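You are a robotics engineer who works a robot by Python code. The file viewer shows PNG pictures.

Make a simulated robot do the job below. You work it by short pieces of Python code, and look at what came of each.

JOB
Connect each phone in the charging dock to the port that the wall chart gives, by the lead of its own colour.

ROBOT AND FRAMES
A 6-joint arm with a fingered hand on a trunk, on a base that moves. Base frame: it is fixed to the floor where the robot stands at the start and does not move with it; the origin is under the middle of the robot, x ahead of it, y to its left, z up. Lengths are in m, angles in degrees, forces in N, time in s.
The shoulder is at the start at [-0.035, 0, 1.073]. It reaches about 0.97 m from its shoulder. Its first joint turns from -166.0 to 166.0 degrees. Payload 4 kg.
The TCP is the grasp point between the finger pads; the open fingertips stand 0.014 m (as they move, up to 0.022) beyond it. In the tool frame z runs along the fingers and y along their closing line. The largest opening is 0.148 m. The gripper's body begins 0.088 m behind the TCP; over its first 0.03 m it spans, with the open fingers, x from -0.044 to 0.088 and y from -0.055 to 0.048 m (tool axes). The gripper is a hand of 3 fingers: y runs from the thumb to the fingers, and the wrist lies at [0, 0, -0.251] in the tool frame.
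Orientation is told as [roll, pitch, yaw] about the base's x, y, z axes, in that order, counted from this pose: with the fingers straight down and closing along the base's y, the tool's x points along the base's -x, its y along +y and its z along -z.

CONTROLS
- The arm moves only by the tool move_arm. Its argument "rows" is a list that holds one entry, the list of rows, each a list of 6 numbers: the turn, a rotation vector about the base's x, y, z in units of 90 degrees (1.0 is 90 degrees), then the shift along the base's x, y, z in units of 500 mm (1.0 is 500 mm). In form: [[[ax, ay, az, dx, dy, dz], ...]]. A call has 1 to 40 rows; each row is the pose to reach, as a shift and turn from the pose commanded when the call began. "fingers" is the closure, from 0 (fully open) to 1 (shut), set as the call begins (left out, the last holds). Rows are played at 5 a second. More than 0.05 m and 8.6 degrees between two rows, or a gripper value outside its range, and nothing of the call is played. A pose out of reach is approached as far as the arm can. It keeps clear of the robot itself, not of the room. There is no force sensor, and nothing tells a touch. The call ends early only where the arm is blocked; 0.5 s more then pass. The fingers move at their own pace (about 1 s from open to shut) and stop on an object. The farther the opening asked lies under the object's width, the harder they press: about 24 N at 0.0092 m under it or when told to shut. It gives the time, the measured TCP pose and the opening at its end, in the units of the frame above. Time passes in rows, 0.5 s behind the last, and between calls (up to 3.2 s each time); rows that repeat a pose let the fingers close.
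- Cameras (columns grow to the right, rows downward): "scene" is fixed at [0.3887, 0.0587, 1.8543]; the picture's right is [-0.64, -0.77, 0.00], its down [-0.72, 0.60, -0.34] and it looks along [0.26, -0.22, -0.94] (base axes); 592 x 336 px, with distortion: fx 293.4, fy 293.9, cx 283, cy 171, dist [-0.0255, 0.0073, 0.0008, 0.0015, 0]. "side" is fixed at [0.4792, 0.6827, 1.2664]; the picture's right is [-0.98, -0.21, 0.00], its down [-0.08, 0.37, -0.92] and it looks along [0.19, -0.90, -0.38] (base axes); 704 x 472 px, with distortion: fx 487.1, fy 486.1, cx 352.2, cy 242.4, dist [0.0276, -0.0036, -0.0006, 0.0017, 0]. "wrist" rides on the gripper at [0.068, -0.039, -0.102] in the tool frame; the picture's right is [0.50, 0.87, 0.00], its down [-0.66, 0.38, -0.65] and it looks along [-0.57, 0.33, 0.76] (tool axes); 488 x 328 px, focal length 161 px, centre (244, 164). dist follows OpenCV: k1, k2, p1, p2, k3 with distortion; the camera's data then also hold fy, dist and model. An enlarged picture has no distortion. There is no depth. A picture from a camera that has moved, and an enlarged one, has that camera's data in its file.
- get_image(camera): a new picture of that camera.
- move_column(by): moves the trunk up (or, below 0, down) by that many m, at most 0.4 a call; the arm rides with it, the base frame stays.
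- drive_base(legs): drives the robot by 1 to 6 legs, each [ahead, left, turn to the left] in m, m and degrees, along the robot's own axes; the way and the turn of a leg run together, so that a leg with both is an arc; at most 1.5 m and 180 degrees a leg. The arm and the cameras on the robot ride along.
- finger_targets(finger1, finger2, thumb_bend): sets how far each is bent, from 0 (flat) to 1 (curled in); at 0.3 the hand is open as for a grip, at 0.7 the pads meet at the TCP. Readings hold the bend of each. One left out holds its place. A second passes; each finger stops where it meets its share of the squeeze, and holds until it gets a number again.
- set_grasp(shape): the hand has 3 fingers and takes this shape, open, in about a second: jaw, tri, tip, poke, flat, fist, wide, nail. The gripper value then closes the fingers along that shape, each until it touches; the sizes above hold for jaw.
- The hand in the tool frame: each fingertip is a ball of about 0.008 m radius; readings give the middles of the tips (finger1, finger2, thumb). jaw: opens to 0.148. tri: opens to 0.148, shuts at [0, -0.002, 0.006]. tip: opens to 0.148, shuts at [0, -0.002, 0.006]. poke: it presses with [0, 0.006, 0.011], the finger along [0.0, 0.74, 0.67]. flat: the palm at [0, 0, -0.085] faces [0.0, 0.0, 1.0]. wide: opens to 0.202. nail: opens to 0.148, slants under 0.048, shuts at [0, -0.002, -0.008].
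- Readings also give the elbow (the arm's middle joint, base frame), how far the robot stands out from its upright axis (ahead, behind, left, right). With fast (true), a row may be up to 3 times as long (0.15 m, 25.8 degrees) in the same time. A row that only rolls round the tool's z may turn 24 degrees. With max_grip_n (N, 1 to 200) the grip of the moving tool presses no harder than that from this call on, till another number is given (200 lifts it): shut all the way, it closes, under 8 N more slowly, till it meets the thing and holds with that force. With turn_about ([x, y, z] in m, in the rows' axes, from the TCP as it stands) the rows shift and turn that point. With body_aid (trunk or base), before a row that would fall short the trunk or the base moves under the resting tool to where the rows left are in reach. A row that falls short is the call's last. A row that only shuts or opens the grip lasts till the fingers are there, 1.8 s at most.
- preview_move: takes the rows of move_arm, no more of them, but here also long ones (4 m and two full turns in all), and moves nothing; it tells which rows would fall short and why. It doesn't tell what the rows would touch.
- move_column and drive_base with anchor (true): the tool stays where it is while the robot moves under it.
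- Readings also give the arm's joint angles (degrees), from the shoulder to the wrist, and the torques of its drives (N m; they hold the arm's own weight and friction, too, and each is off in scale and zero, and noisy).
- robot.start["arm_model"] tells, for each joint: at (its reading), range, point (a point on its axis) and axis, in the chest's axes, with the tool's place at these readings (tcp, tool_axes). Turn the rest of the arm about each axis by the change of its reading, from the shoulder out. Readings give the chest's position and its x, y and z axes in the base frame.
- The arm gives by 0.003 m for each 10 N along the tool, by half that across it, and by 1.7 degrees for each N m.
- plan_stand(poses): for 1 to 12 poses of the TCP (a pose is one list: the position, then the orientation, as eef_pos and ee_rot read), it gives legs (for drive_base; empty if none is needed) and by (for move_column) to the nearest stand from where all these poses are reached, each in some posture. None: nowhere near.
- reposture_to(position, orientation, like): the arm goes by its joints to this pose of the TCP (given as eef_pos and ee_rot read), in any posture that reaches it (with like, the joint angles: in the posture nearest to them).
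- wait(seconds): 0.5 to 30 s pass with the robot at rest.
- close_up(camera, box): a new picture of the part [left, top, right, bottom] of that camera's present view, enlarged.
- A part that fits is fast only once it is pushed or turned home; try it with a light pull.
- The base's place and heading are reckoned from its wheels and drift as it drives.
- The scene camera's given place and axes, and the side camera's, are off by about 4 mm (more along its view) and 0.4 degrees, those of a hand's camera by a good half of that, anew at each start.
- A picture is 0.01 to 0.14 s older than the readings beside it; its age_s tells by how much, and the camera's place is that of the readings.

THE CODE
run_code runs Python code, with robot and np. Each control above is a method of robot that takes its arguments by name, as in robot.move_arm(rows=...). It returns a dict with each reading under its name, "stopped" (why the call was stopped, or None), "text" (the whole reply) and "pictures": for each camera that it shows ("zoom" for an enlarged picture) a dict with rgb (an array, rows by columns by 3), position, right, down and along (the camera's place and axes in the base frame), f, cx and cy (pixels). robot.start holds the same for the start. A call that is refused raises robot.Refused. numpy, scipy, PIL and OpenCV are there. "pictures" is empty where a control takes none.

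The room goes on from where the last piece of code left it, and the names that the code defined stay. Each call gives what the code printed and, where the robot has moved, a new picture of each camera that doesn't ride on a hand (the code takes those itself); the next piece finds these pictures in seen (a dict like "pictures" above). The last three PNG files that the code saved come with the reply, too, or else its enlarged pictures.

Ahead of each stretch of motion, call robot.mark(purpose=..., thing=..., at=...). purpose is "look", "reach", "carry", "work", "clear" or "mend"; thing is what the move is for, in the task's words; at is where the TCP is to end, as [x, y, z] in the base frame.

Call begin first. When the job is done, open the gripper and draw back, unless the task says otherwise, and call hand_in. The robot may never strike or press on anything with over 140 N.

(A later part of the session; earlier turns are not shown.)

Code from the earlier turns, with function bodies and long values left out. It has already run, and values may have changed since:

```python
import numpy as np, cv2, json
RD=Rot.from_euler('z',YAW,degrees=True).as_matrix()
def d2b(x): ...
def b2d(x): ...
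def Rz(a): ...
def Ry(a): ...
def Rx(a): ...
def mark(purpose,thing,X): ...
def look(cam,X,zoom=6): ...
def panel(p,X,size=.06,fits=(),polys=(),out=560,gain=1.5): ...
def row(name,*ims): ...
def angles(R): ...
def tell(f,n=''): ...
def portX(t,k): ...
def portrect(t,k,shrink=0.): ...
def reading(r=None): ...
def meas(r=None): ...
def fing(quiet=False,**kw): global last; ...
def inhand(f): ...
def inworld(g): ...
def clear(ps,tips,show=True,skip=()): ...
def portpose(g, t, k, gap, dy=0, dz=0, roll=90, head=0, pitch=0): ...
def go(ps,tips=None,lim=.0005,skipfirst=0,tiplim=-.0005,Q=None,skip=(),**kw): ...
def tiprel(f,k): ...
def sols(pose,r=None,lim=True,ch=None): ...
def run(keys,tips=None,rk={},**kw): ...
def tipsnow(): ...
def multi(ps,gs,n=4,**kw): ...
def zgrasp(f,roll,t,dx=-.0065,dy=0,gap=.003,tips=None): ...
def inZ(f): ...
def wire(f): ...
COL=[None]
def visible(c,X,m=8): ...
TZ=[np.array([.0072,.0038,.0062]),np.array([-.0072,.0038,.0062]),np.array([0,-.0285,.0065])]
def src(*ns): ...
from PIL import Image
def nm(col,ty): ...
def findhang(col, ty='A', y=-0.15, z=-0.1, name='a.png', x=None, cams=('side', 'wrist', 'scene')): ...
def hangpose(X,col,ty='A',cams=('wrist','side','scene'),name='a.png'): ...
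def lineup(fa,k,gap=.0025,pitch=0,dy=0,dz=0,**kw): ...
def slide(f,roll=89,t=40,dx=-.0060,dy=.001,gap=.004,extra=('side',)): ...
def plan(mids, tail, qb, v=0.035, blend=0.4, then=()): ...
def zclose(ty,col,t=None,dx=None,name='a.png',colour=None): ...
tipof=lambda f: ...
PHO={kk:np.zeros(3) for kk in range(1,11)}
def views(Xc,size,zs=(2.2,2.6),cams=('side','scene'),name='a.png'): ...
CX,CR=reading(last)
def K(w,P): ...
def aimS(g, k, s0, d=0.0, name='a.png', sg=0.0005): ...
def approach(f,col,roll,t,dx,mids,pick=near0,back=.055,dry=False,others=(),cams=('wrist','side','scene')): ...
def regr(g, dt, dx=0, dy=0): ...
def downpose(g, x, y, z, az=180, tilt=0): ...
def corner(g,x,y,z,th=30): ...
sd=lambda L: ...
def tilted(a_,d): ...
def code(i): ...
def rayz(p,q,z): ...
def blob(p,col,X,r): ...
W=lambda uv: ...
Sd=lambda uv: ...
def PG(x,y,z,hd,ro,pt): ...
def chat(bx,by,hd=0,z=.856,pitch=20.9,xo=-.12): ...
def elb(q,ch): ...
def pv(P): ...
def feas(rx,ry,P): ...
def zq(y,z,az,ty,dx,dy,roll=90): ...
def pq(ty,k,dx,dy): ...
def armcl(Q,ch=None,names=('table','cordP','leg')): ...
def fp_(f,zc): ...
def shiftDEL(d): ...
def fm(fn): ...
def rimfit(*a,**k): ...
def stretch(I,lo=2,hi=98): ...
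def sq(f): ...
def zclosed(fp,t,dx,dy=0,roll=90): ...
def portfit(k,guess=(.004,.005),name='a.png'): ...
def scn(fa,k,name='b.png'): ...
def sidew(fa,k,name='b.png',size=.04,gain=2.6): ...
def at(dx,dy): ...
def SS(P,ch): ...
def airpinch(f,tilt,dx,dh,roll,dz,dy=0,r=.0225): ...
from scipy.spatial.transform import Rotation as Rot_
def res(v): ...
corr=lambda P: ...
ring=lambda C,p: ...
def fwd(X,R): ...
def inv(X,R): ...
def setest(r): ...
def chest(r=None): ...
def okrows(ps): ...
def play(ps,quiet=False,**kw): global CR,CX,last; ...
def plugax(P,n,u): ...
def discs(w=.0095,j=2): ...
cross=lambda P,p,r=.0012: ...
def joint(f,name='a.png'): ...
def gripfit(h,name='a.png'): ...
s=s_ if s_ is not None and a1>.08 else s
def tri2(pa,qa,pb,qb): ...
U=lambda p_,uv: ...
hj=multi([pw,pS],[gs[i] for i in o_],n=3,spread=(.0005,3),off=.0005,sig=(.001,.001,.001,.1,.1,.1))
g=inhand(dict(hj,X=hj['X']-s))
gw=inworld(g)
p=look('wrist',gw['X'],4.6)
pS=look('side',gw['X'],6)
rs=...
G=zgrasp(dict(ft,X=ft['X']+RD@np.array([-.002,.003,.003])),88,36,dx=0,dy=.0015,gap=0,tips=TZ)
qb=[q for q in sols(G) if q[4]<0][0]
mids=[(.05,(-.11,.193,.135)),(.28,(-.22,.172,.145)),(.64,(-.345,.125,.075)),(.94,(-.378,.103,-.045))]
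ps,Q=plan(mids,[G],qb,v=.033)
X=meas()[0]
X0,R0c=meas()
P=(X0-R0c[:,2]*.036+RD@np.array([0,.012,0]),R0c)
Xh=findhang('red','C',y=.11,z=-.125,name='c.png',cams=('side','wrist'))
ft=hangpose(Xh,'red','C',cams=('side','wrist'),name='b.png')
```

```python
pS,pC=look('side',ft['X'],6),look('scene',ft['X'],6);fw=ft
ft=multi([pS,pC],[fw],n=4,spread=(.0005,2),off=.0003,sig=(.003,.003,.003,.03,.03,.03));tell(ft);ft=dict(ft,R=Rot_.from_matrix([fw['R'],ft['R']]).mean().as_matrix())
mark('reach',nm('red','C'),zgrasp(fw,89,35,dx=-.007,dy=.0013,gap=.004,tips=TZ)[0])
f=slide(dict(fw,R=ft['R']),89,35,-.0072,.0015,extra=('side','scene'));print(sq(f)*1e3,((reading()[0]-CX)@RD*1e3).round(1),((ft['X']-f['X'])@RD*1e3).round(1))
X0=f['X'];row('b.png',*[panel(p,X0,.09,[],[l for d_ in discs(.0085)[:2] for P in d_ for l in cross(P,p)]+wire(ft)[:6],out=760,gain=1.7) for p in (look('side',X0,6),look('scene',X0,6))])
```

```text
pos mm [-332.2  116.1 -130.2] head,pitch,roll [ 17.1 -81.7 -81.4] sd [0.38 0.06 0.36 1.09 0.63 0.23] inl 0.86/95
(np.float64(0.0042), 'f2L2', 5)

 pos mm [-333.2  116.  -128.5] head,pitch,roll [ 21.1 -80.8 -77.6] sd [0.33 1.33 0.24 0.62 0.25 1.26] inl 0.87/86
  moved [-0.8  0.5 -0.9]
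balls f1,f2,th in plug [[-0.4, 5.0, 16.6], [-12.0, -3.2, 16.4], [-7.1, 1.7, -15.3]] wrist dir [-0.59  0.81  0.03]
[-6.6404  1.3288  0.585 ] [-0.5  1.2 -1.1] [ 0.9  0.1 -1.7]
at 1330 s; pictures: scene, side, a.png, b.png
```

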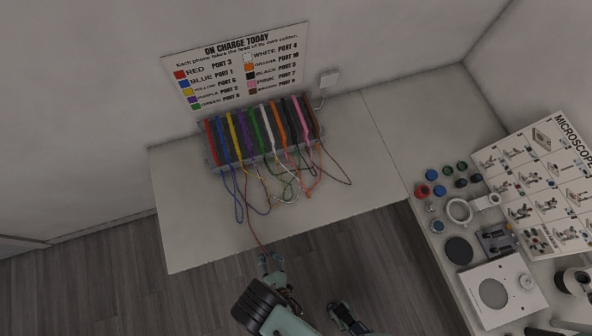

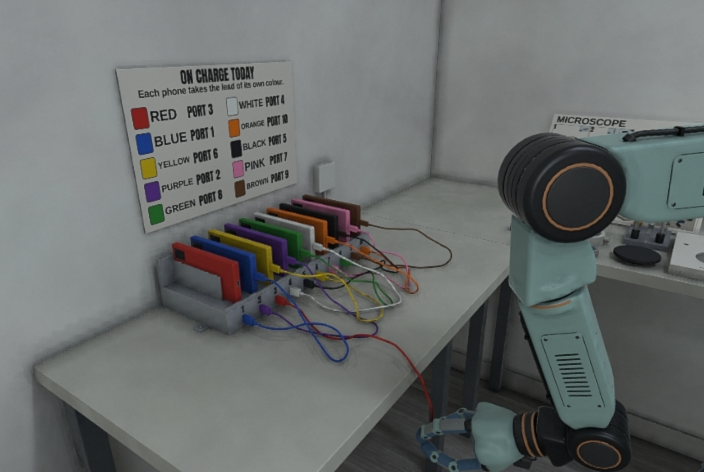

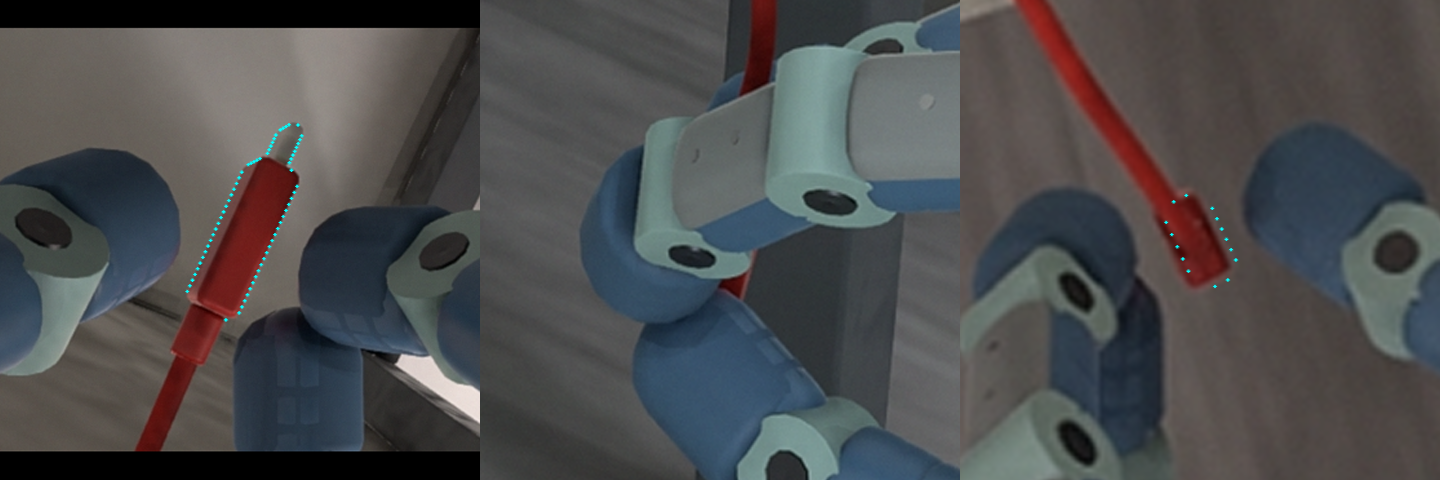

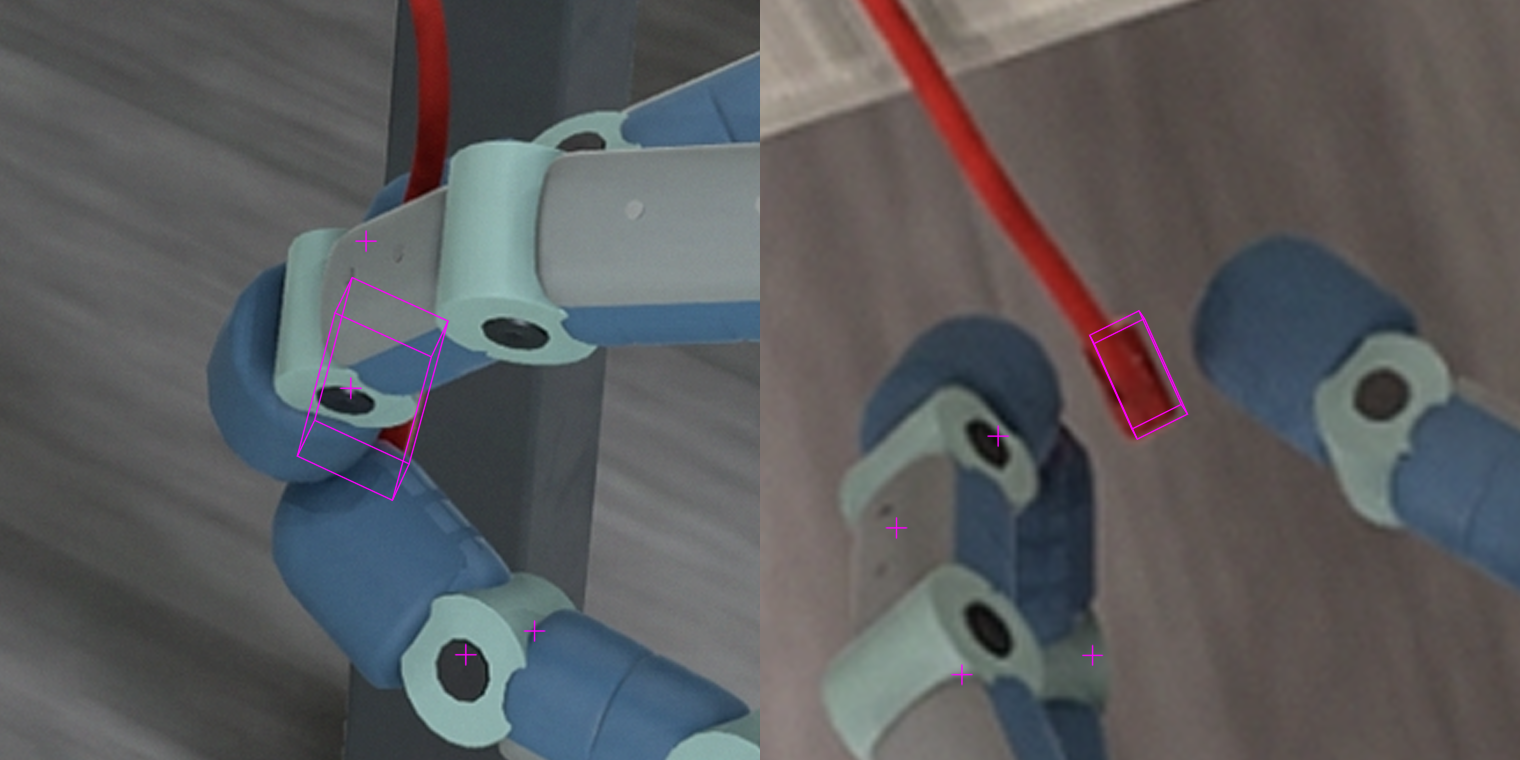

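```python
X0,R0c=meas();play([(X0+f['R']@np.array([-.0003,-.0007,0]),R0c)],quiet=True);print(((reading()[0]-CX)@RD*1e3).round(1))
h=zclose('C','red',t=35,colour=True,name='b.png');hz=h;h=gripfit(h)
```

```text
[-0.5 -0.1 -1.4]
t 1331.5  D [-341.5  127.2 -118.8] read-cmd [-0.5 -0.1 -1.3] bend [0.68, 0.68, 0.7] tips [[8.2, 8.8, 7.4], [-6.9, 8.0, 7.3], [-0.2, -9.4, 6.8]] F [ 24.1   4.2 -17. ]
inl 0.68/53
balls f1,f2,th in plug [[-0.5, 5.4, 9.2], [-12.7, -3.5, 8.0], [-6.2, -0.2, -9.2]] wrist dir [-0.59  0.8  -0.1 ]
0.77/52 balls f1,f2,th in plug [[-0.2, 3.7, 9.9], [-12.4, -5.2, 8.5], [-5.9, -1.6, -8.6]] wrist dir [-0.58  0.81 -0.08]
0.74/58 balls f1,f2,th in plug [[-0.0, 2.9, 10.1], [-12.3, -5.8, 8.8], [-5.7, -2.3, -8.4]] wrist dir [-0.58  0.81 -0.08]
0.74/58 balls f1,f2,th in plug [[-0.0, 2.8, 10.2], [-12.3, -5.9, 8.7], [-5.7, -2.3, -8.4]] wrist dir [-0.58  0.81 -0.08]
0.73/52 balls f1,f2,th in plug [[-0.4, 4.7, 9.5], [-12.6, -4.1, 8.1], [-6.0, -0.7, -9.0]] wrist dir [-0.58  0.81 -0.09]
at 1331 s; pictures: scene, side, b.png, a.png
```

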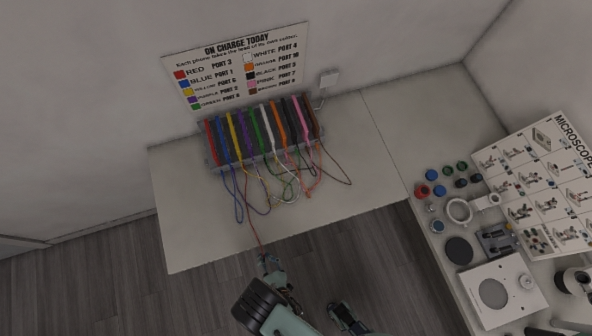

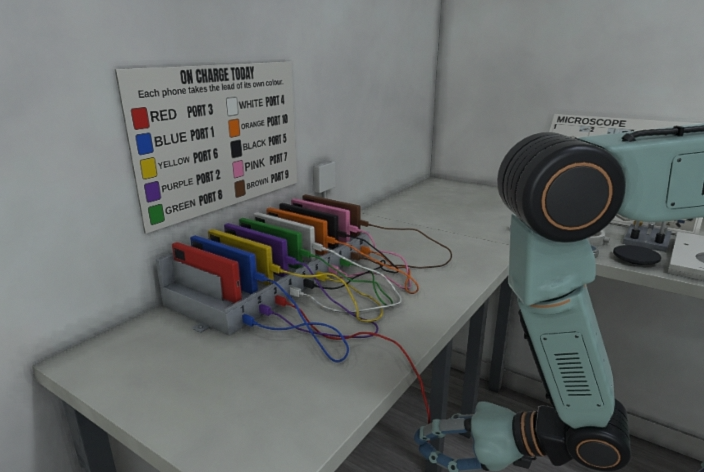

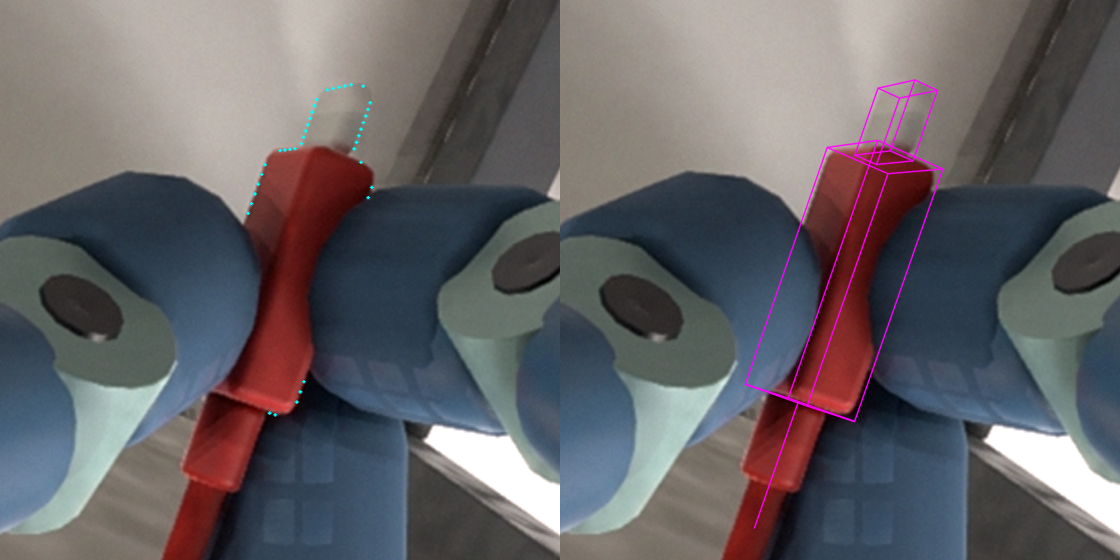

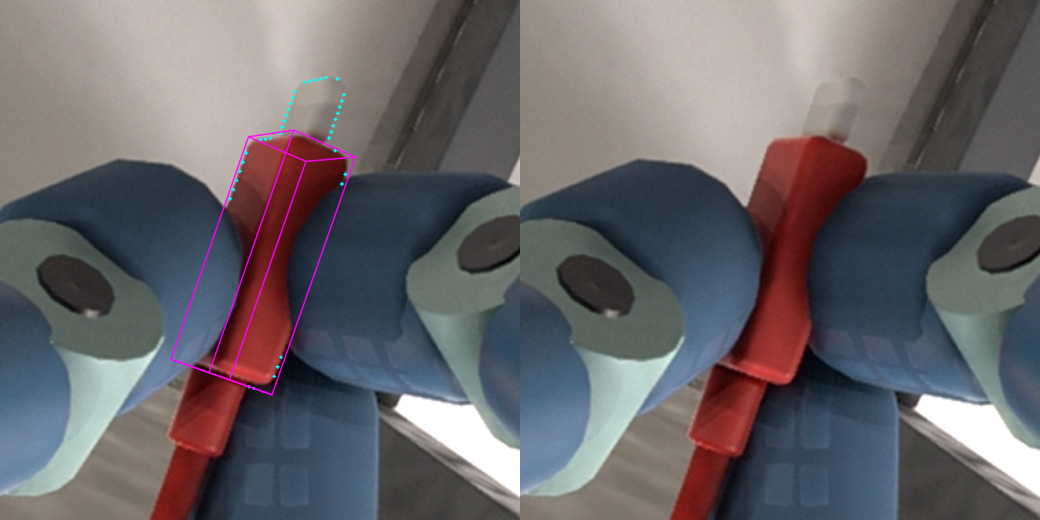

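```python
h=hz;g=inhand(h);k=1;tn=tipsnow();tipsG=tn
Pin=portpose(g,'C',k,.008,dz=.0005,pitch=0);Pin=(Pin[0]+RD@np.array([0,-.002,0]),Pin[1]);qb=[q for q in sols(Pin) if q[4]<0][0]
mids=[(.04,(-.378,.125,-.045)),(.36,(-.345,.14,.08)),(.72,(-.22,.178,.15)),(.94,(-.12,.193,.135))]
ps,Q=plan(mids,[(Pin[0]+RD@[-.025,0,.009],Pin[1]),Pin],qb);print(Q.min(0).round(),Q.max(0).round())
mark('carry',nm('red','C'),Pin[0]);go(ps,Q=Q,lim=.003,tiplim=.003);COL[0]='red'
dy_=np.mean([a[1]-b[1] for a,b in zip(tipsnow(),tipsG)]);print(dy_);gw=inworld(dict(g,X=g['X']+np.array([0,dy_,0])));p=look('wrist',gw['X'],4.6)
rs=[multi([p],[dict(gw,X=gw['X']+RD@np.array([a,b,0]))],n=2,spread=(.0004,2),sig=(.0015,.0015,.001,.08,.08,.08)) for a in (-.0005,.001) for b in (-.0007,0,.0007)];rs.sort(key=lambda c:-c['inl'])
for c_ in rs: print('%.2f/%d'%(c_['inl'],c_['n']),angles(c_['R']).round(1),end=' ');inZ(c_)
g=inhand(rs[0]);p=look('wrist',portX('C',k),4.6);s,a1,n1=rimfit(p,'C',k,inworld(g),np.zeros(3),.006);print(s@RD*1e3,a1,n1)
fa=aimS(inworld(g),k,s);Image.open('a.png').crop((0,0,560,560)).save('a.png');sidew(fa,k,'c.png',size=.05,gain=2.2);scn(fa,k,'b.png')
```

```text
rows 31 variant 0 7.8 from [ 26. -84. -79.] to [138. -31. -29.] twist (184, 189) q3 132.0
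[-27.  40.  58.  27. -84. -79.] [ -3.  80. 132. 138. -30. -26.]
ph1:13.6 f1L1@30 | ph1:14.1 f1L2@30 | plC2:20.9 f1L1@30 | plC2:18.6 f1L2@30 | coC2:15.5 f2L1@30 | coC2:16.0 f2L2@30
t 1338.1  D [-30.7 187.7  91.1] read-cmd [-1.   0.5  0.7] bend [0.69, 0.69, 0.7] tips [[7.0, 7.4, 6.7], [-6.7, 7.1, 6.7], [-0.3, -8.8, 6.4]] F [-0.4 -0.1 -0.2]
-0.0005666666666666667
0.85/47 [ 0.7  3.5 88.9] balls f1,f2,th in plug [[-2.0, 4.9, 8.7], [-13.5, -2.6, 7.7], [-6.9, 0.4, -7.8]] wrist dir [-0.54  0.84 -0.09]
0.85/46 [ 1.3  5.1 89.1] balls f1,f2,th in plug [[-2.0, 5.9, 8.3], [-13.7, -1.2, 7.3], [-6.8, 1.5, -8.2]] wrist dir [-0.51  0.85 -0.1 ]
0.83/46 [ 1.2  4.9 88.9] balls f1,f2,th in plug [[-2.0, 5.5, 8.4], [-13.6, -1.6, 7.4], [-6.8, 1.1, -8.1]] wrist dir [-0.51  0.85 -0.09]
0.80/46 [ 0.7  3.5 89.3] balls f1,f2,th in plug [[-2.2, 5.8, 8.3], [-13.6, -1.6, 7.4], [-7.0, 1.3, -8.2]] wrist dir [-0.54  0.84 -0.09]
0.79/47 [ 0.3  2.6 89. ] balls f1,f2,th in plug [[-2.0, 4.9, 8.7], [-13.4, -2.7, 7.8], [-7.0, 0.4, -7.8]] wrist dir [-0.55  0.83 -0.08]
0.79/47 [ 0.9  4.3 88.6] balls f1,f2,th in plug [[-1.8, 4.4, 8.9], [-13.4, -2.9, 7.8], [-6.7, 0.1, -7.7]] wrist dir [-0.52  0.85 -0.09]
[ 0.228   0.731  -0.1989] 0.25439537 72
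  rim [ 0.2  0.7 -0.2] 0.26 72 hole [-0.2 -1.1  0.3] 0.25 inl 0.77
 pos mm [-19.2 188.7  85. ] head,pitch,roll [ 1.   4.2 89. ] sd [0.12 0.46 0.17 0.69 0.55 1.48] inl 0.77/47
tip-port [-7.41 -0.18  1.7 ]
balls f1,f2,th in plug [[-2.0, 5.1, 8.5], [-13.6, -2.2, 7.5], [-6.8, 0.7, -8.0]] wrist dir [-0.53  0.85 -0.09]
[-0.5727  0.5088  0.3819]
[-0.4335 -0.1085  0.9706]
at 1338 s; pictures: scene, side, a.png, c.png, b.png
```

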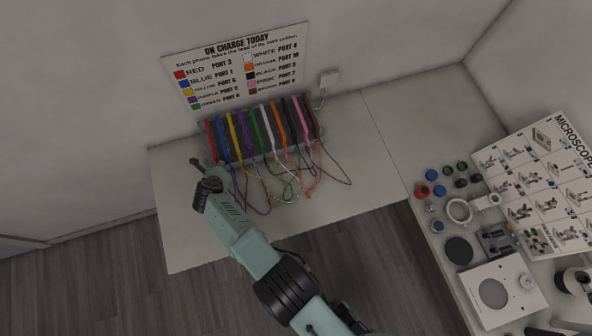

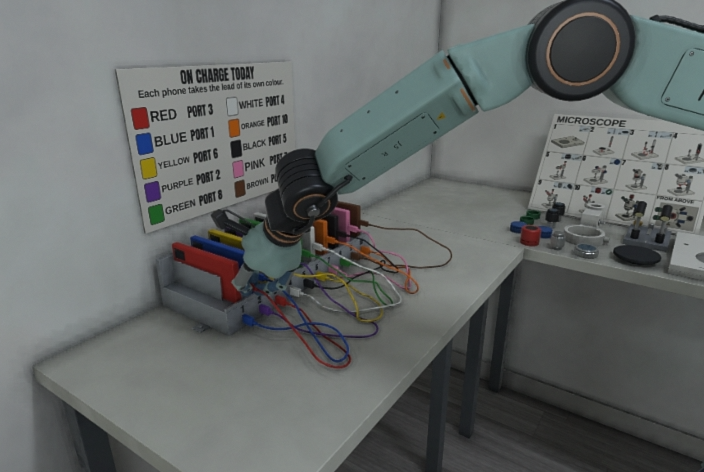

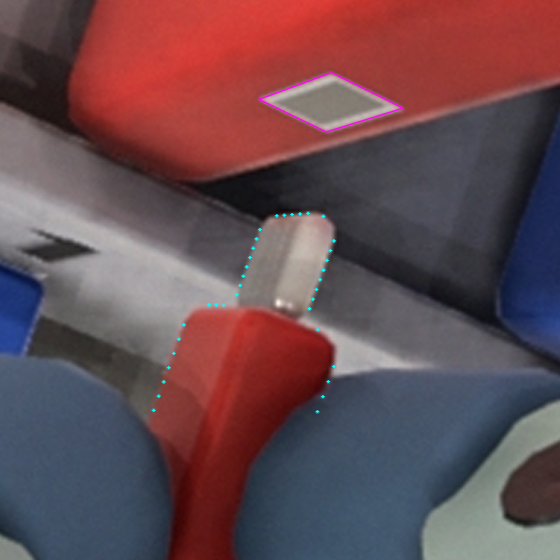

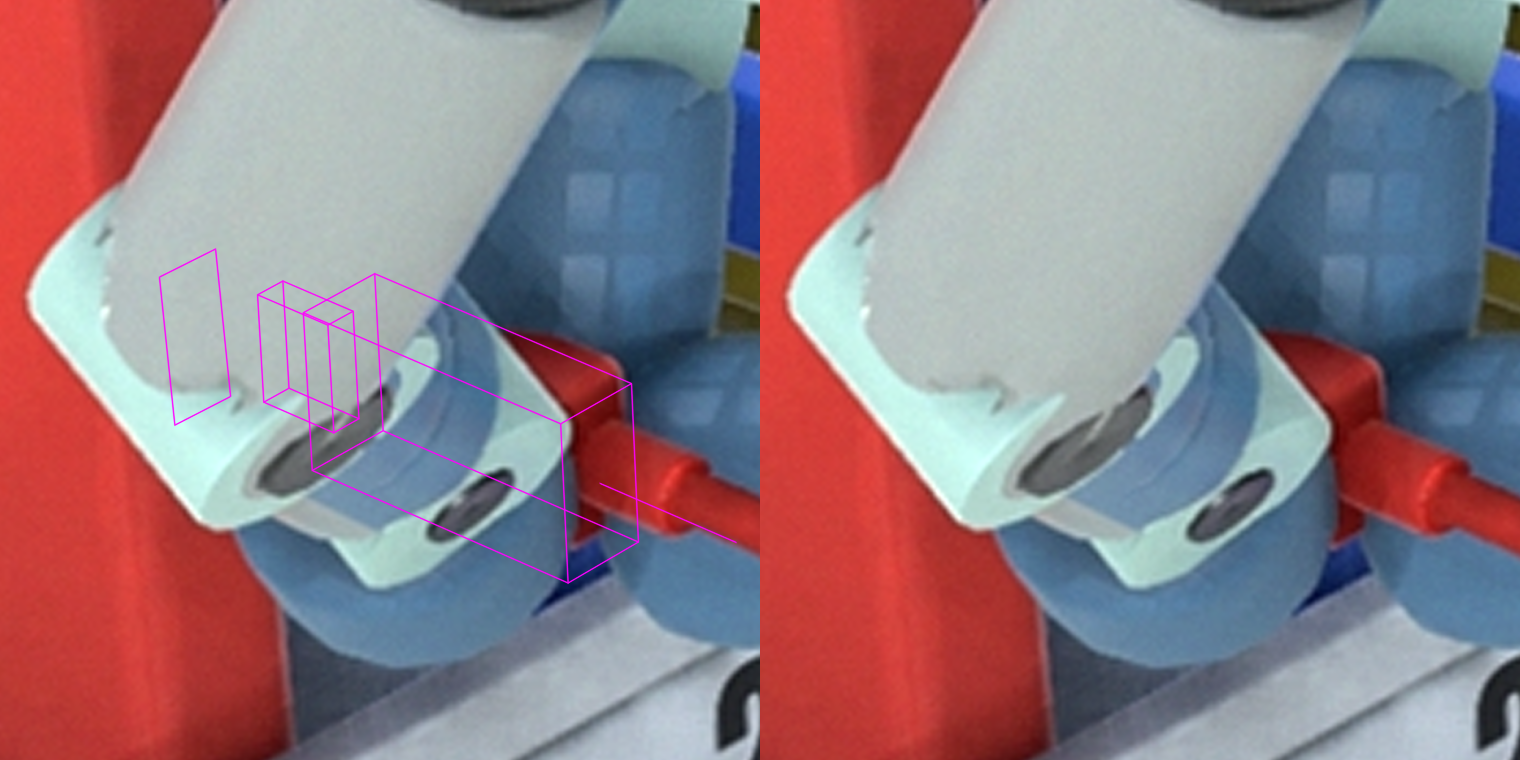

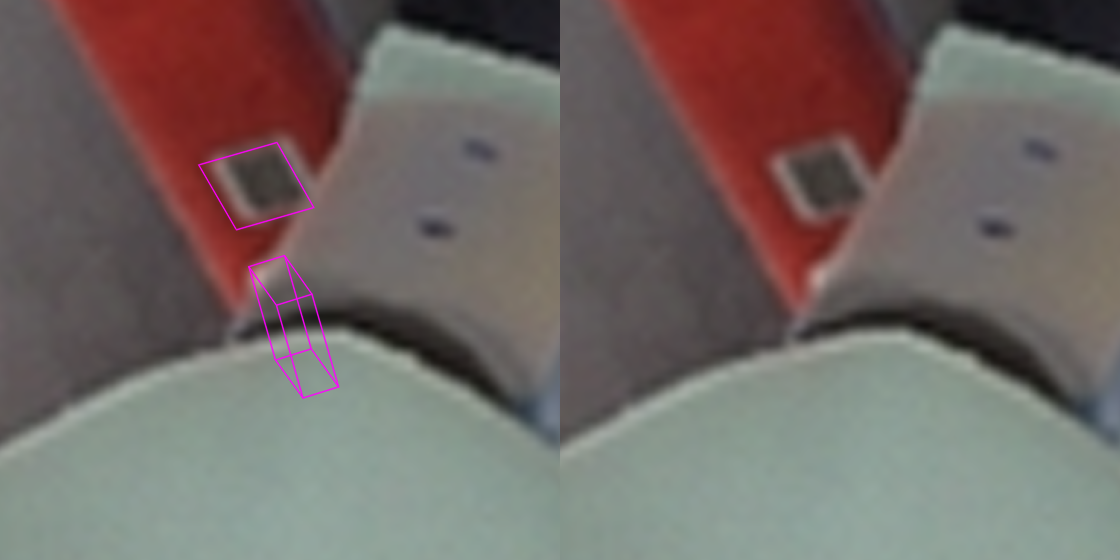

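```python
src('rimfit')
pC=look('scene',portX('C',1),6);sC,a1,n1=rimfit(pC,'C',1,dict(fa,X=fa['X']-RD[:,0]*.3),np.zeros(3),.002);print(None if sC is None else sC@RD*1e3,a1,n1)
PHO[1]=RD@np.array([.0003,-.0008,0])
def jfit(fa,k,n=4):
    out=[]
    for i in range(n):
        Xv=fa['X'];pw=look('wrist',Xv,(4.6,5.4,4.0,5.0)[i%4]);pw=dict(pw,position=pw['position']+fa['sh']['wrist']);pS=look('side',Xv,6);pS=dict(pS,position=pS['position']-PHO[k])
        h=multi([pw,pS],[fa,dict(fa,X=fa['X']+np.array([0,0,.0006]),R=fa['R']@Rz(-2))],n=2,spread=(.0003,1.2),off=.0002,sig=(.002,.002,.002,.08,.08,.08));out.append(h)
        print((tiprel(h,k)*1e3).round(2),angles(h['R']).round(1),'inl %.2f/%d'%(h['inl'],h['n']),(h['O'][1]@RD*1e3).round(2))
    h=dict(fa,X=np.mean([o['X'] for o in out],0),R=Rot_.from_matrix([o['R'] for o in out]).mean().as_matrix());h['g']=inhand(dict(h,X=h['X']-fa['sh']['wrist']));print('mean',(tiprel(h,k)*1e3).round(2),angles(h['R']).round(1))
    row('a.png',panel(pw,h['X'],.04,[h],out=700,gain=1.7),panel(pS,h['X']-RD[:,0]*.012,.026,[h],[],out=700,gain=2.2));return h
fj=jfit(fa,k);sidew(fj,k,'c.png',size=.05,gain=2.2);scn(fj,k,'b.png')
```

```text
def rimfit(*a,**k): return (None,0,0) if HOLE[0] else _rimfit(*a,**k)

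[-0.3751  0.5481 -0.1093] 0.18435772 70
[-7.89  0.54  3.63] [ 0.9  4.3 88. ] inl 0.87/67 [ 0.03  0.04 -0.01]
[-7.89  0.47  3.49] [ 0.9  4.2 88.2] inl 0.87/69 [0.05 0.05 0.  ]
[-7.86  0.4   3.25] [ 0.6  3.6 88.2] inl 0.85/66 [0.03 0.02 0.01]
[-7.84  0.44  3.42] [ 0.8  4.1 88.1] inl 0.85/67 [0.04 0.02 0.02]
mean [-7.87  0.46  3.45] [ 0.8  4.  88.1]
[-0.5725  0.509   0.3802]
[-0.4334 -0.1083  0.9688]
at 1338 s; pictures: a.png, c.png, b.png
```

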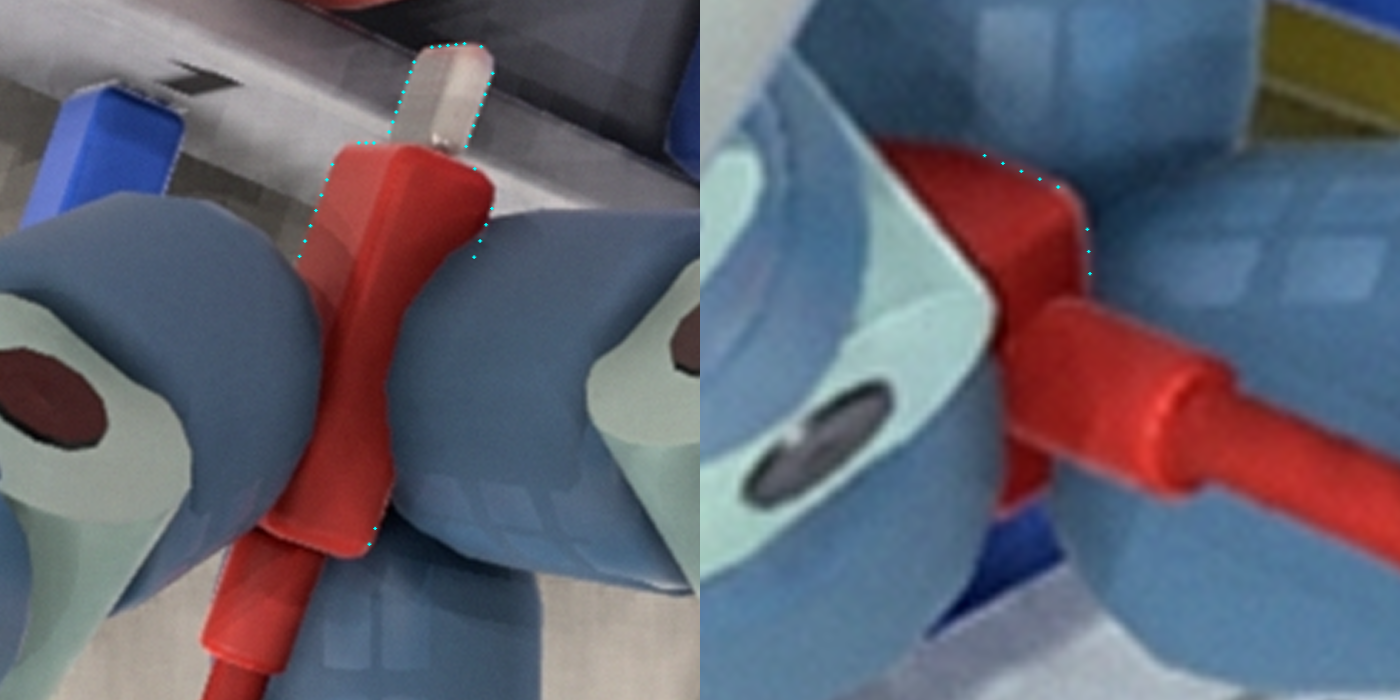

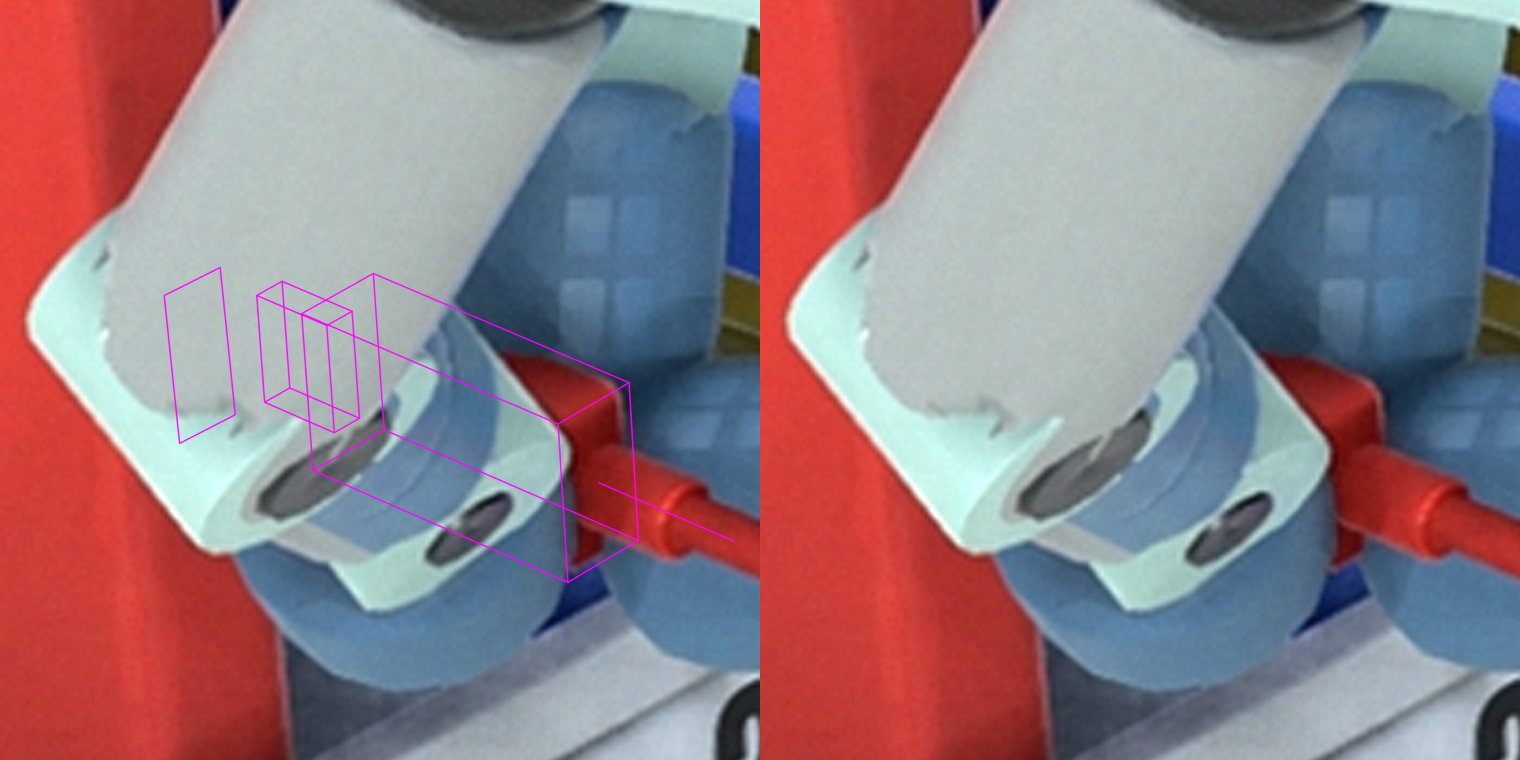

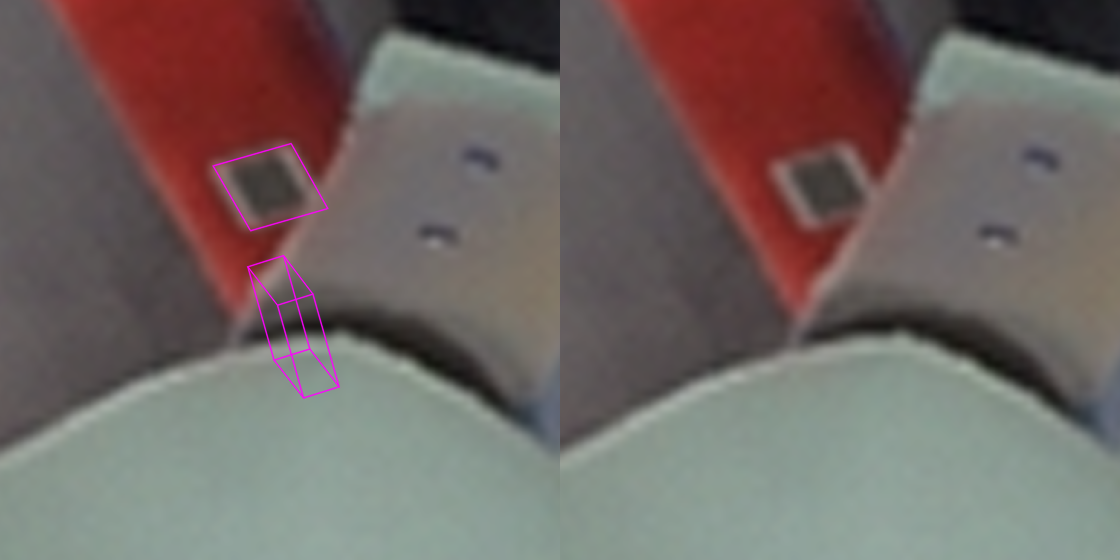

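```python
fa=lineup(fj,k,gap=.0027,pitch=0);fj=jfit(fa,k);sidew(fj,k,'c.png',size=.05,gain=2.2)
Xc=tipof(fj);row('b.png',panel(fa['ps'][0],Xc,.02,[fj],[portrect('C',k)],out=600,gain=1.8),panel(fa['ps'][0],Xc,.02,out=600,gain=1.8))
```

```text
dock:27.6 nail3@2 | ph1:8.9 f1L1@2 | ph1:9.4 f1L2@2 | plC2:18.7 f1L1@2 | plC2:18.1 f1L2@2 | coC2:15.9 f2L1@0 | coC2:16.4 f2L2@0
  rim [ 0.3 -0.1  0.1] 0.21 72 hole [2.  0.4 0.2] 0.29 inl 0.90
 pos mm [-14.4 188.3  85. ] head,pitch,roll [-0.1 -0.3 90.4] sd [0.1  0.46 0.16 0.68 0.48 1.3 ] inl 0.90/48
tip-port [-2.56 -0.88  0.31]
balls f1,f2,th in plug [[-1.7, 3.1, 9.3], [-13.2, -4.3, 8.3], [-6.5, -1.3, -7.2]] wrist dir [-0.53  0.84 -0.08]
[-2.31 -1.38 -1.27] [ 0.2  0.3 90.9] inl 0.88/58 [ 0.    0.01 -0.01]
[-2.31 -1.4  -1.29] [ 0.3  0.4 90.9] inl 0.80/60 [ 0.    0.01 -0.01]
[-2.27 -1.33 -1.13] [ 0.2  0.5 91.1] inl 0.81/57 [ 0.    0.02 -0.03]
[-2.33 -1.34 -1.15] [ 0.3  0.5 90.8] inl 0.90/58 [ 0.    0.02 -0.03]
mean [-2.31 -1.36 -1.21] [ 0.3  0.4 90.9]
[-0.5781  0.5108  0.3848]
at 1339 s; pictures: scene, side, a.png, c.png, b.png
```

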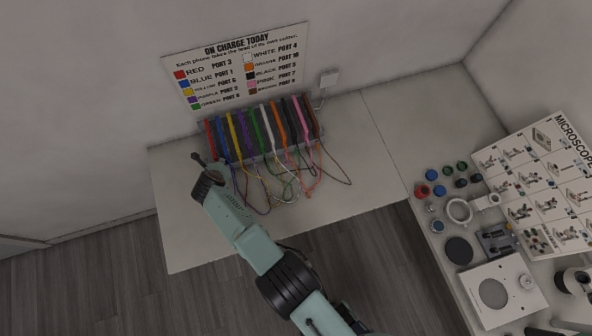

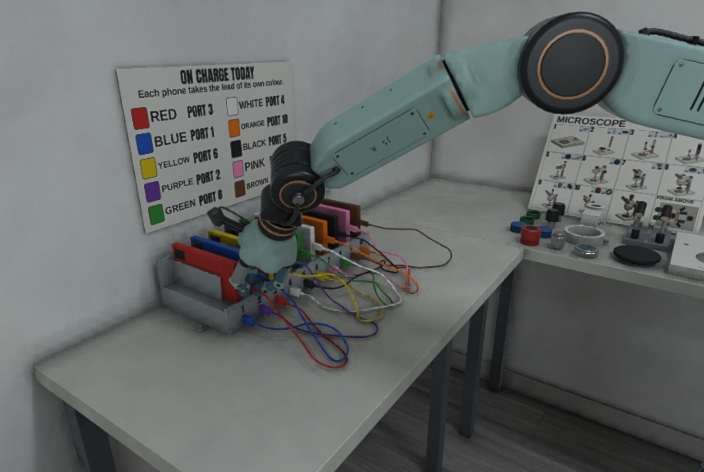

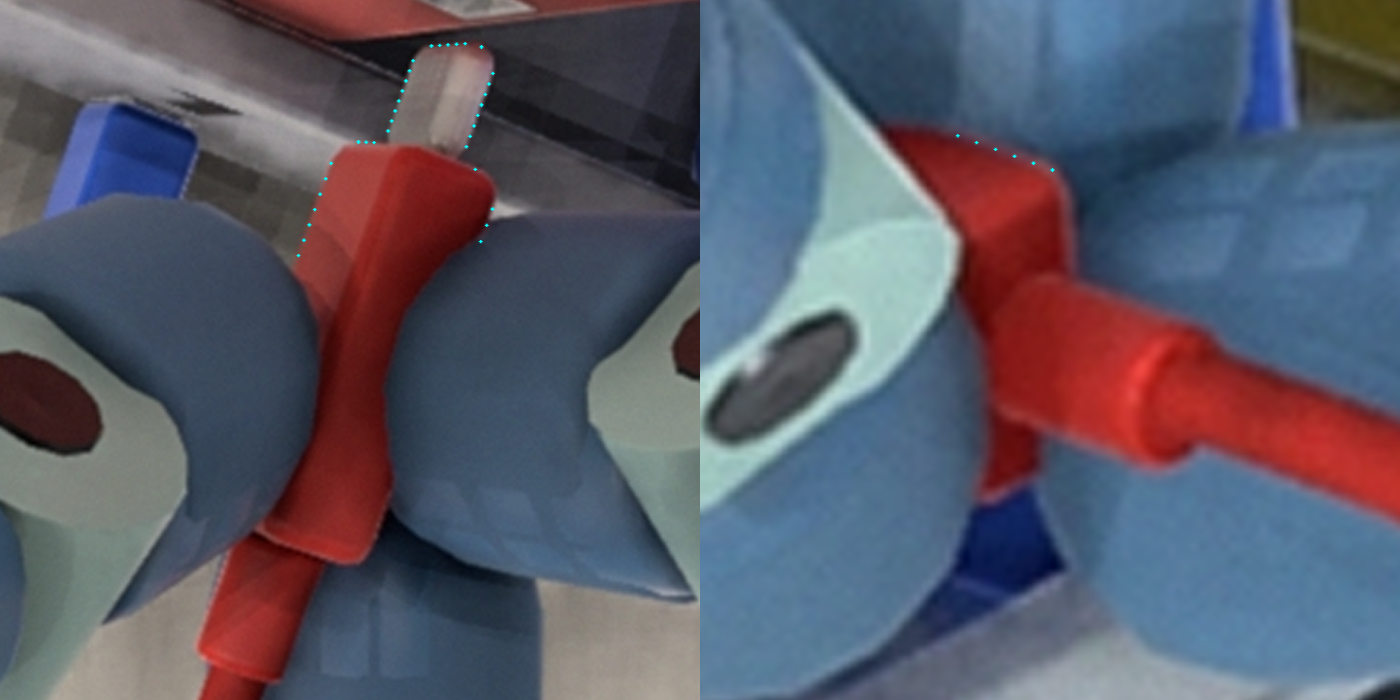

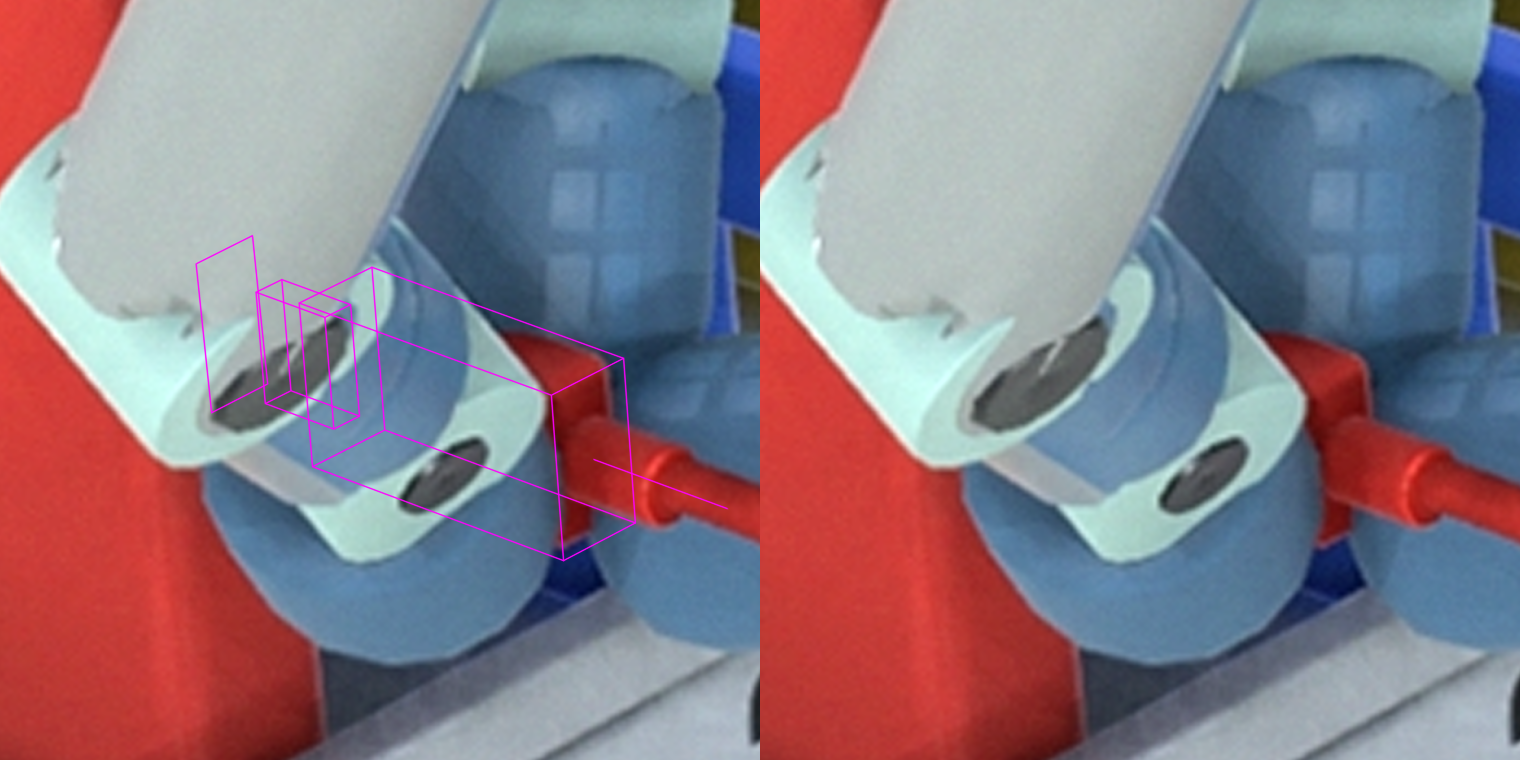

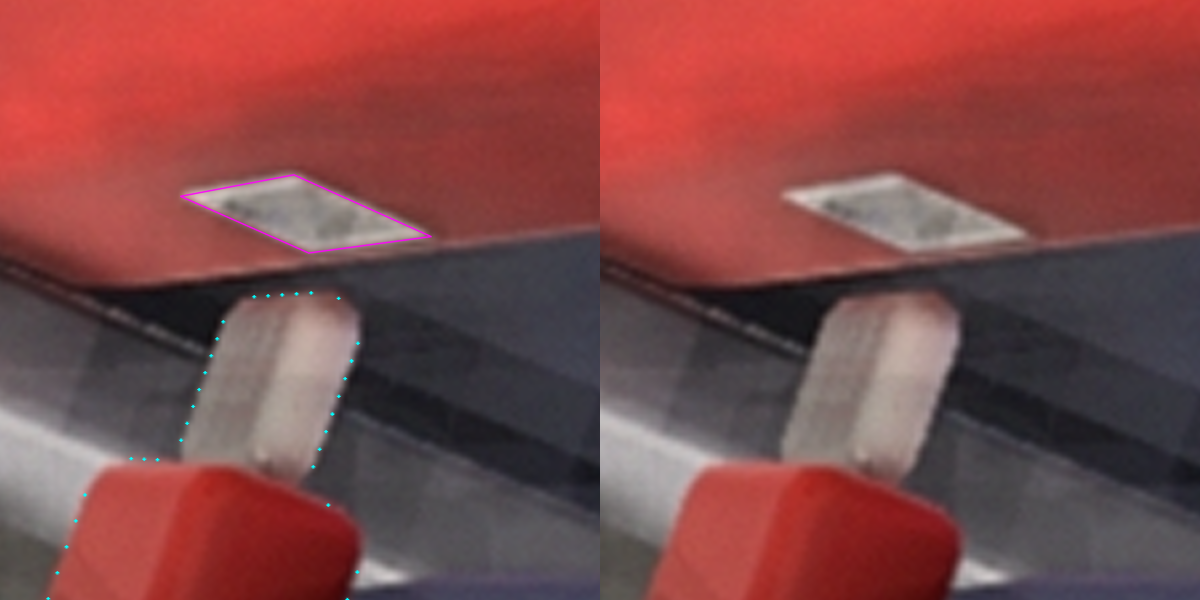

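```python
def both(fj,k):
    fa=aimS(inworld(fj['g']),k,fj['sh']['wrist']);fj=jfit(fa,k,3)
    ringw=lambda x,r:np.array([fj['X']+fj['R']@np.array([x,r*np.cos(a),r*np.sin(a)]) for a in np.linspace(0,2*np.pi,25)])
    Xc=fj['X']-RD[:,0]*.014;pS=look('side',Xc,6);pS=dict(pS,position=pS['position']-PHO[k]);Xt=tipof(fj)
    row('a.png',panel(fa['ps'][0],Xt,.02,[fj],[portrect('C',k)],out=700,gain=1.8),panel(pS,Xc,.026,[],[ringw(-.0115,.0026),ringw(-.0195,.0026)]+wire(fj)[:6],out=700,gain=2.2));return fj
fj=both(fj,k);scn(fj,k,'b.png')
```

```text
rim [ 0.3 -0.1  0.1] 0.22 72 hole [3.  0.3 0.4] 0.24 inl 0.91
 pos mm [-14.2 187.8  83.4] head,pitch,roll [ 0.1  0.  91. ] sd [0.1  0.46 0.17 0.68 0.5  1.33] inl 0.91/46
tip-port [-2.3  -1.37 -1.21]
balls f1,f2,th in plug [[-1.9, 4.8, 8.7], [-13.5, -2.5, 7.7], [-6.8, 0.3, -7.8]] wrist dir [-0.53  0.84 -0.09]
[-2.3  -1.41 -1.34] [ 0.2  0.2 90.9] inl 0.90/58 [-0.    0.01 -0.01]
[-2.31 -1.38 -1.21] [ 0.3  0.4 91. ] inl 0.87/60 [ 0.    0.02 -0.02]
[-2.25 -1.37 -1.25] [ 0.2  0.4 91.1] inl 0.77/57 [ 0. -0.  0.]
mean [-2.28 -1.39 -1.27] [ 0.2  0.4 91. ]
[-0.439  -0.1065  0.9735]
at 1339 s; pictures: a.png, b.png
```

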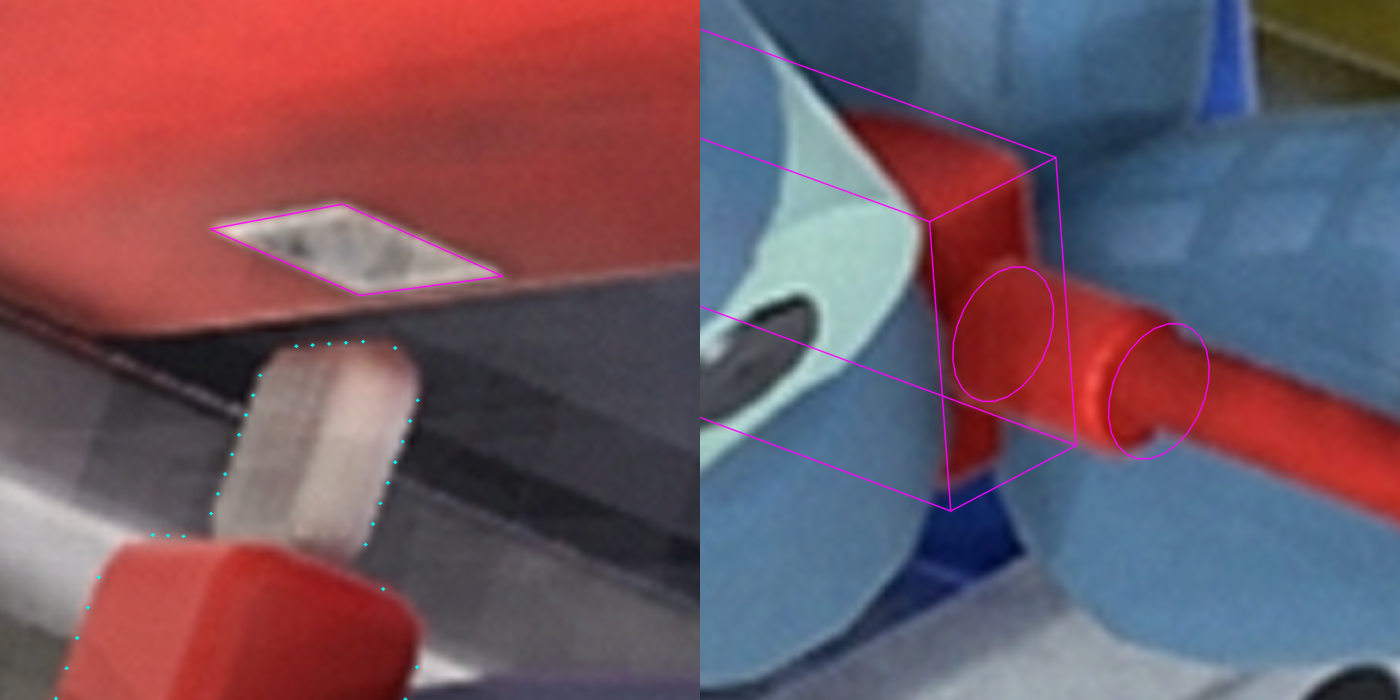

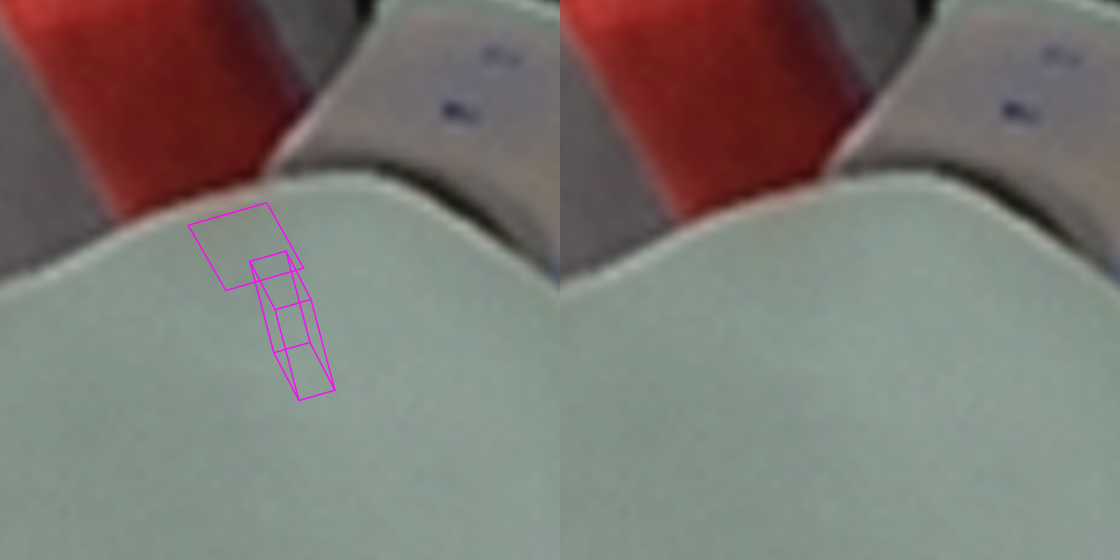

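```python
PHO[1]=RD@np.array([.0004,-.00057,0])
X0,R0c=meas();play([(X0+RD@np.array([.0007,.0014,.0011]),R0c)],quiet=True);fj=both(fj,k)
```

```text
rim [ 0.2  0.5 -0.1] 0.22 56 hole [ 0.5  3.  -1. ] 0.25 inl 0.85
 pos mm [-13.7 189.9  84.5] head,pitch,roll [-0.4 -1.2 91. ] sd [0.12 0.46 0.17 0.69 0.51 1.32] inl 0.85/46
tip-port [-1.8   0.66 -0.43]
balls f1,f2,th in plug [[-1.9, 4.5, 8.8], [-13.2, -3.1, 7.9], [-6.8, -0.1, -7.6]] wrist dir [-0.55  0.83 -0.09]
[-1.88  0.9   0.27] [-0.  -0.3 90.9] inl 0.88/65 [-0.01 -0.02  0.02]
[-1.83  0.81  0.07] [-0.1 -0.6 90.8] inl 0.88/67 [-0.02 -0.03  0.02]
[-1.84  0.93  0.33] [ 0.  -0.3 90.9] inl 0.78/64 [-0.02 -0.03  0.02]
mean [-1.85  0.88  0.22] [-0.  -0.4 90.9]
at 1340 s; pictures: scene, side, a.png
```

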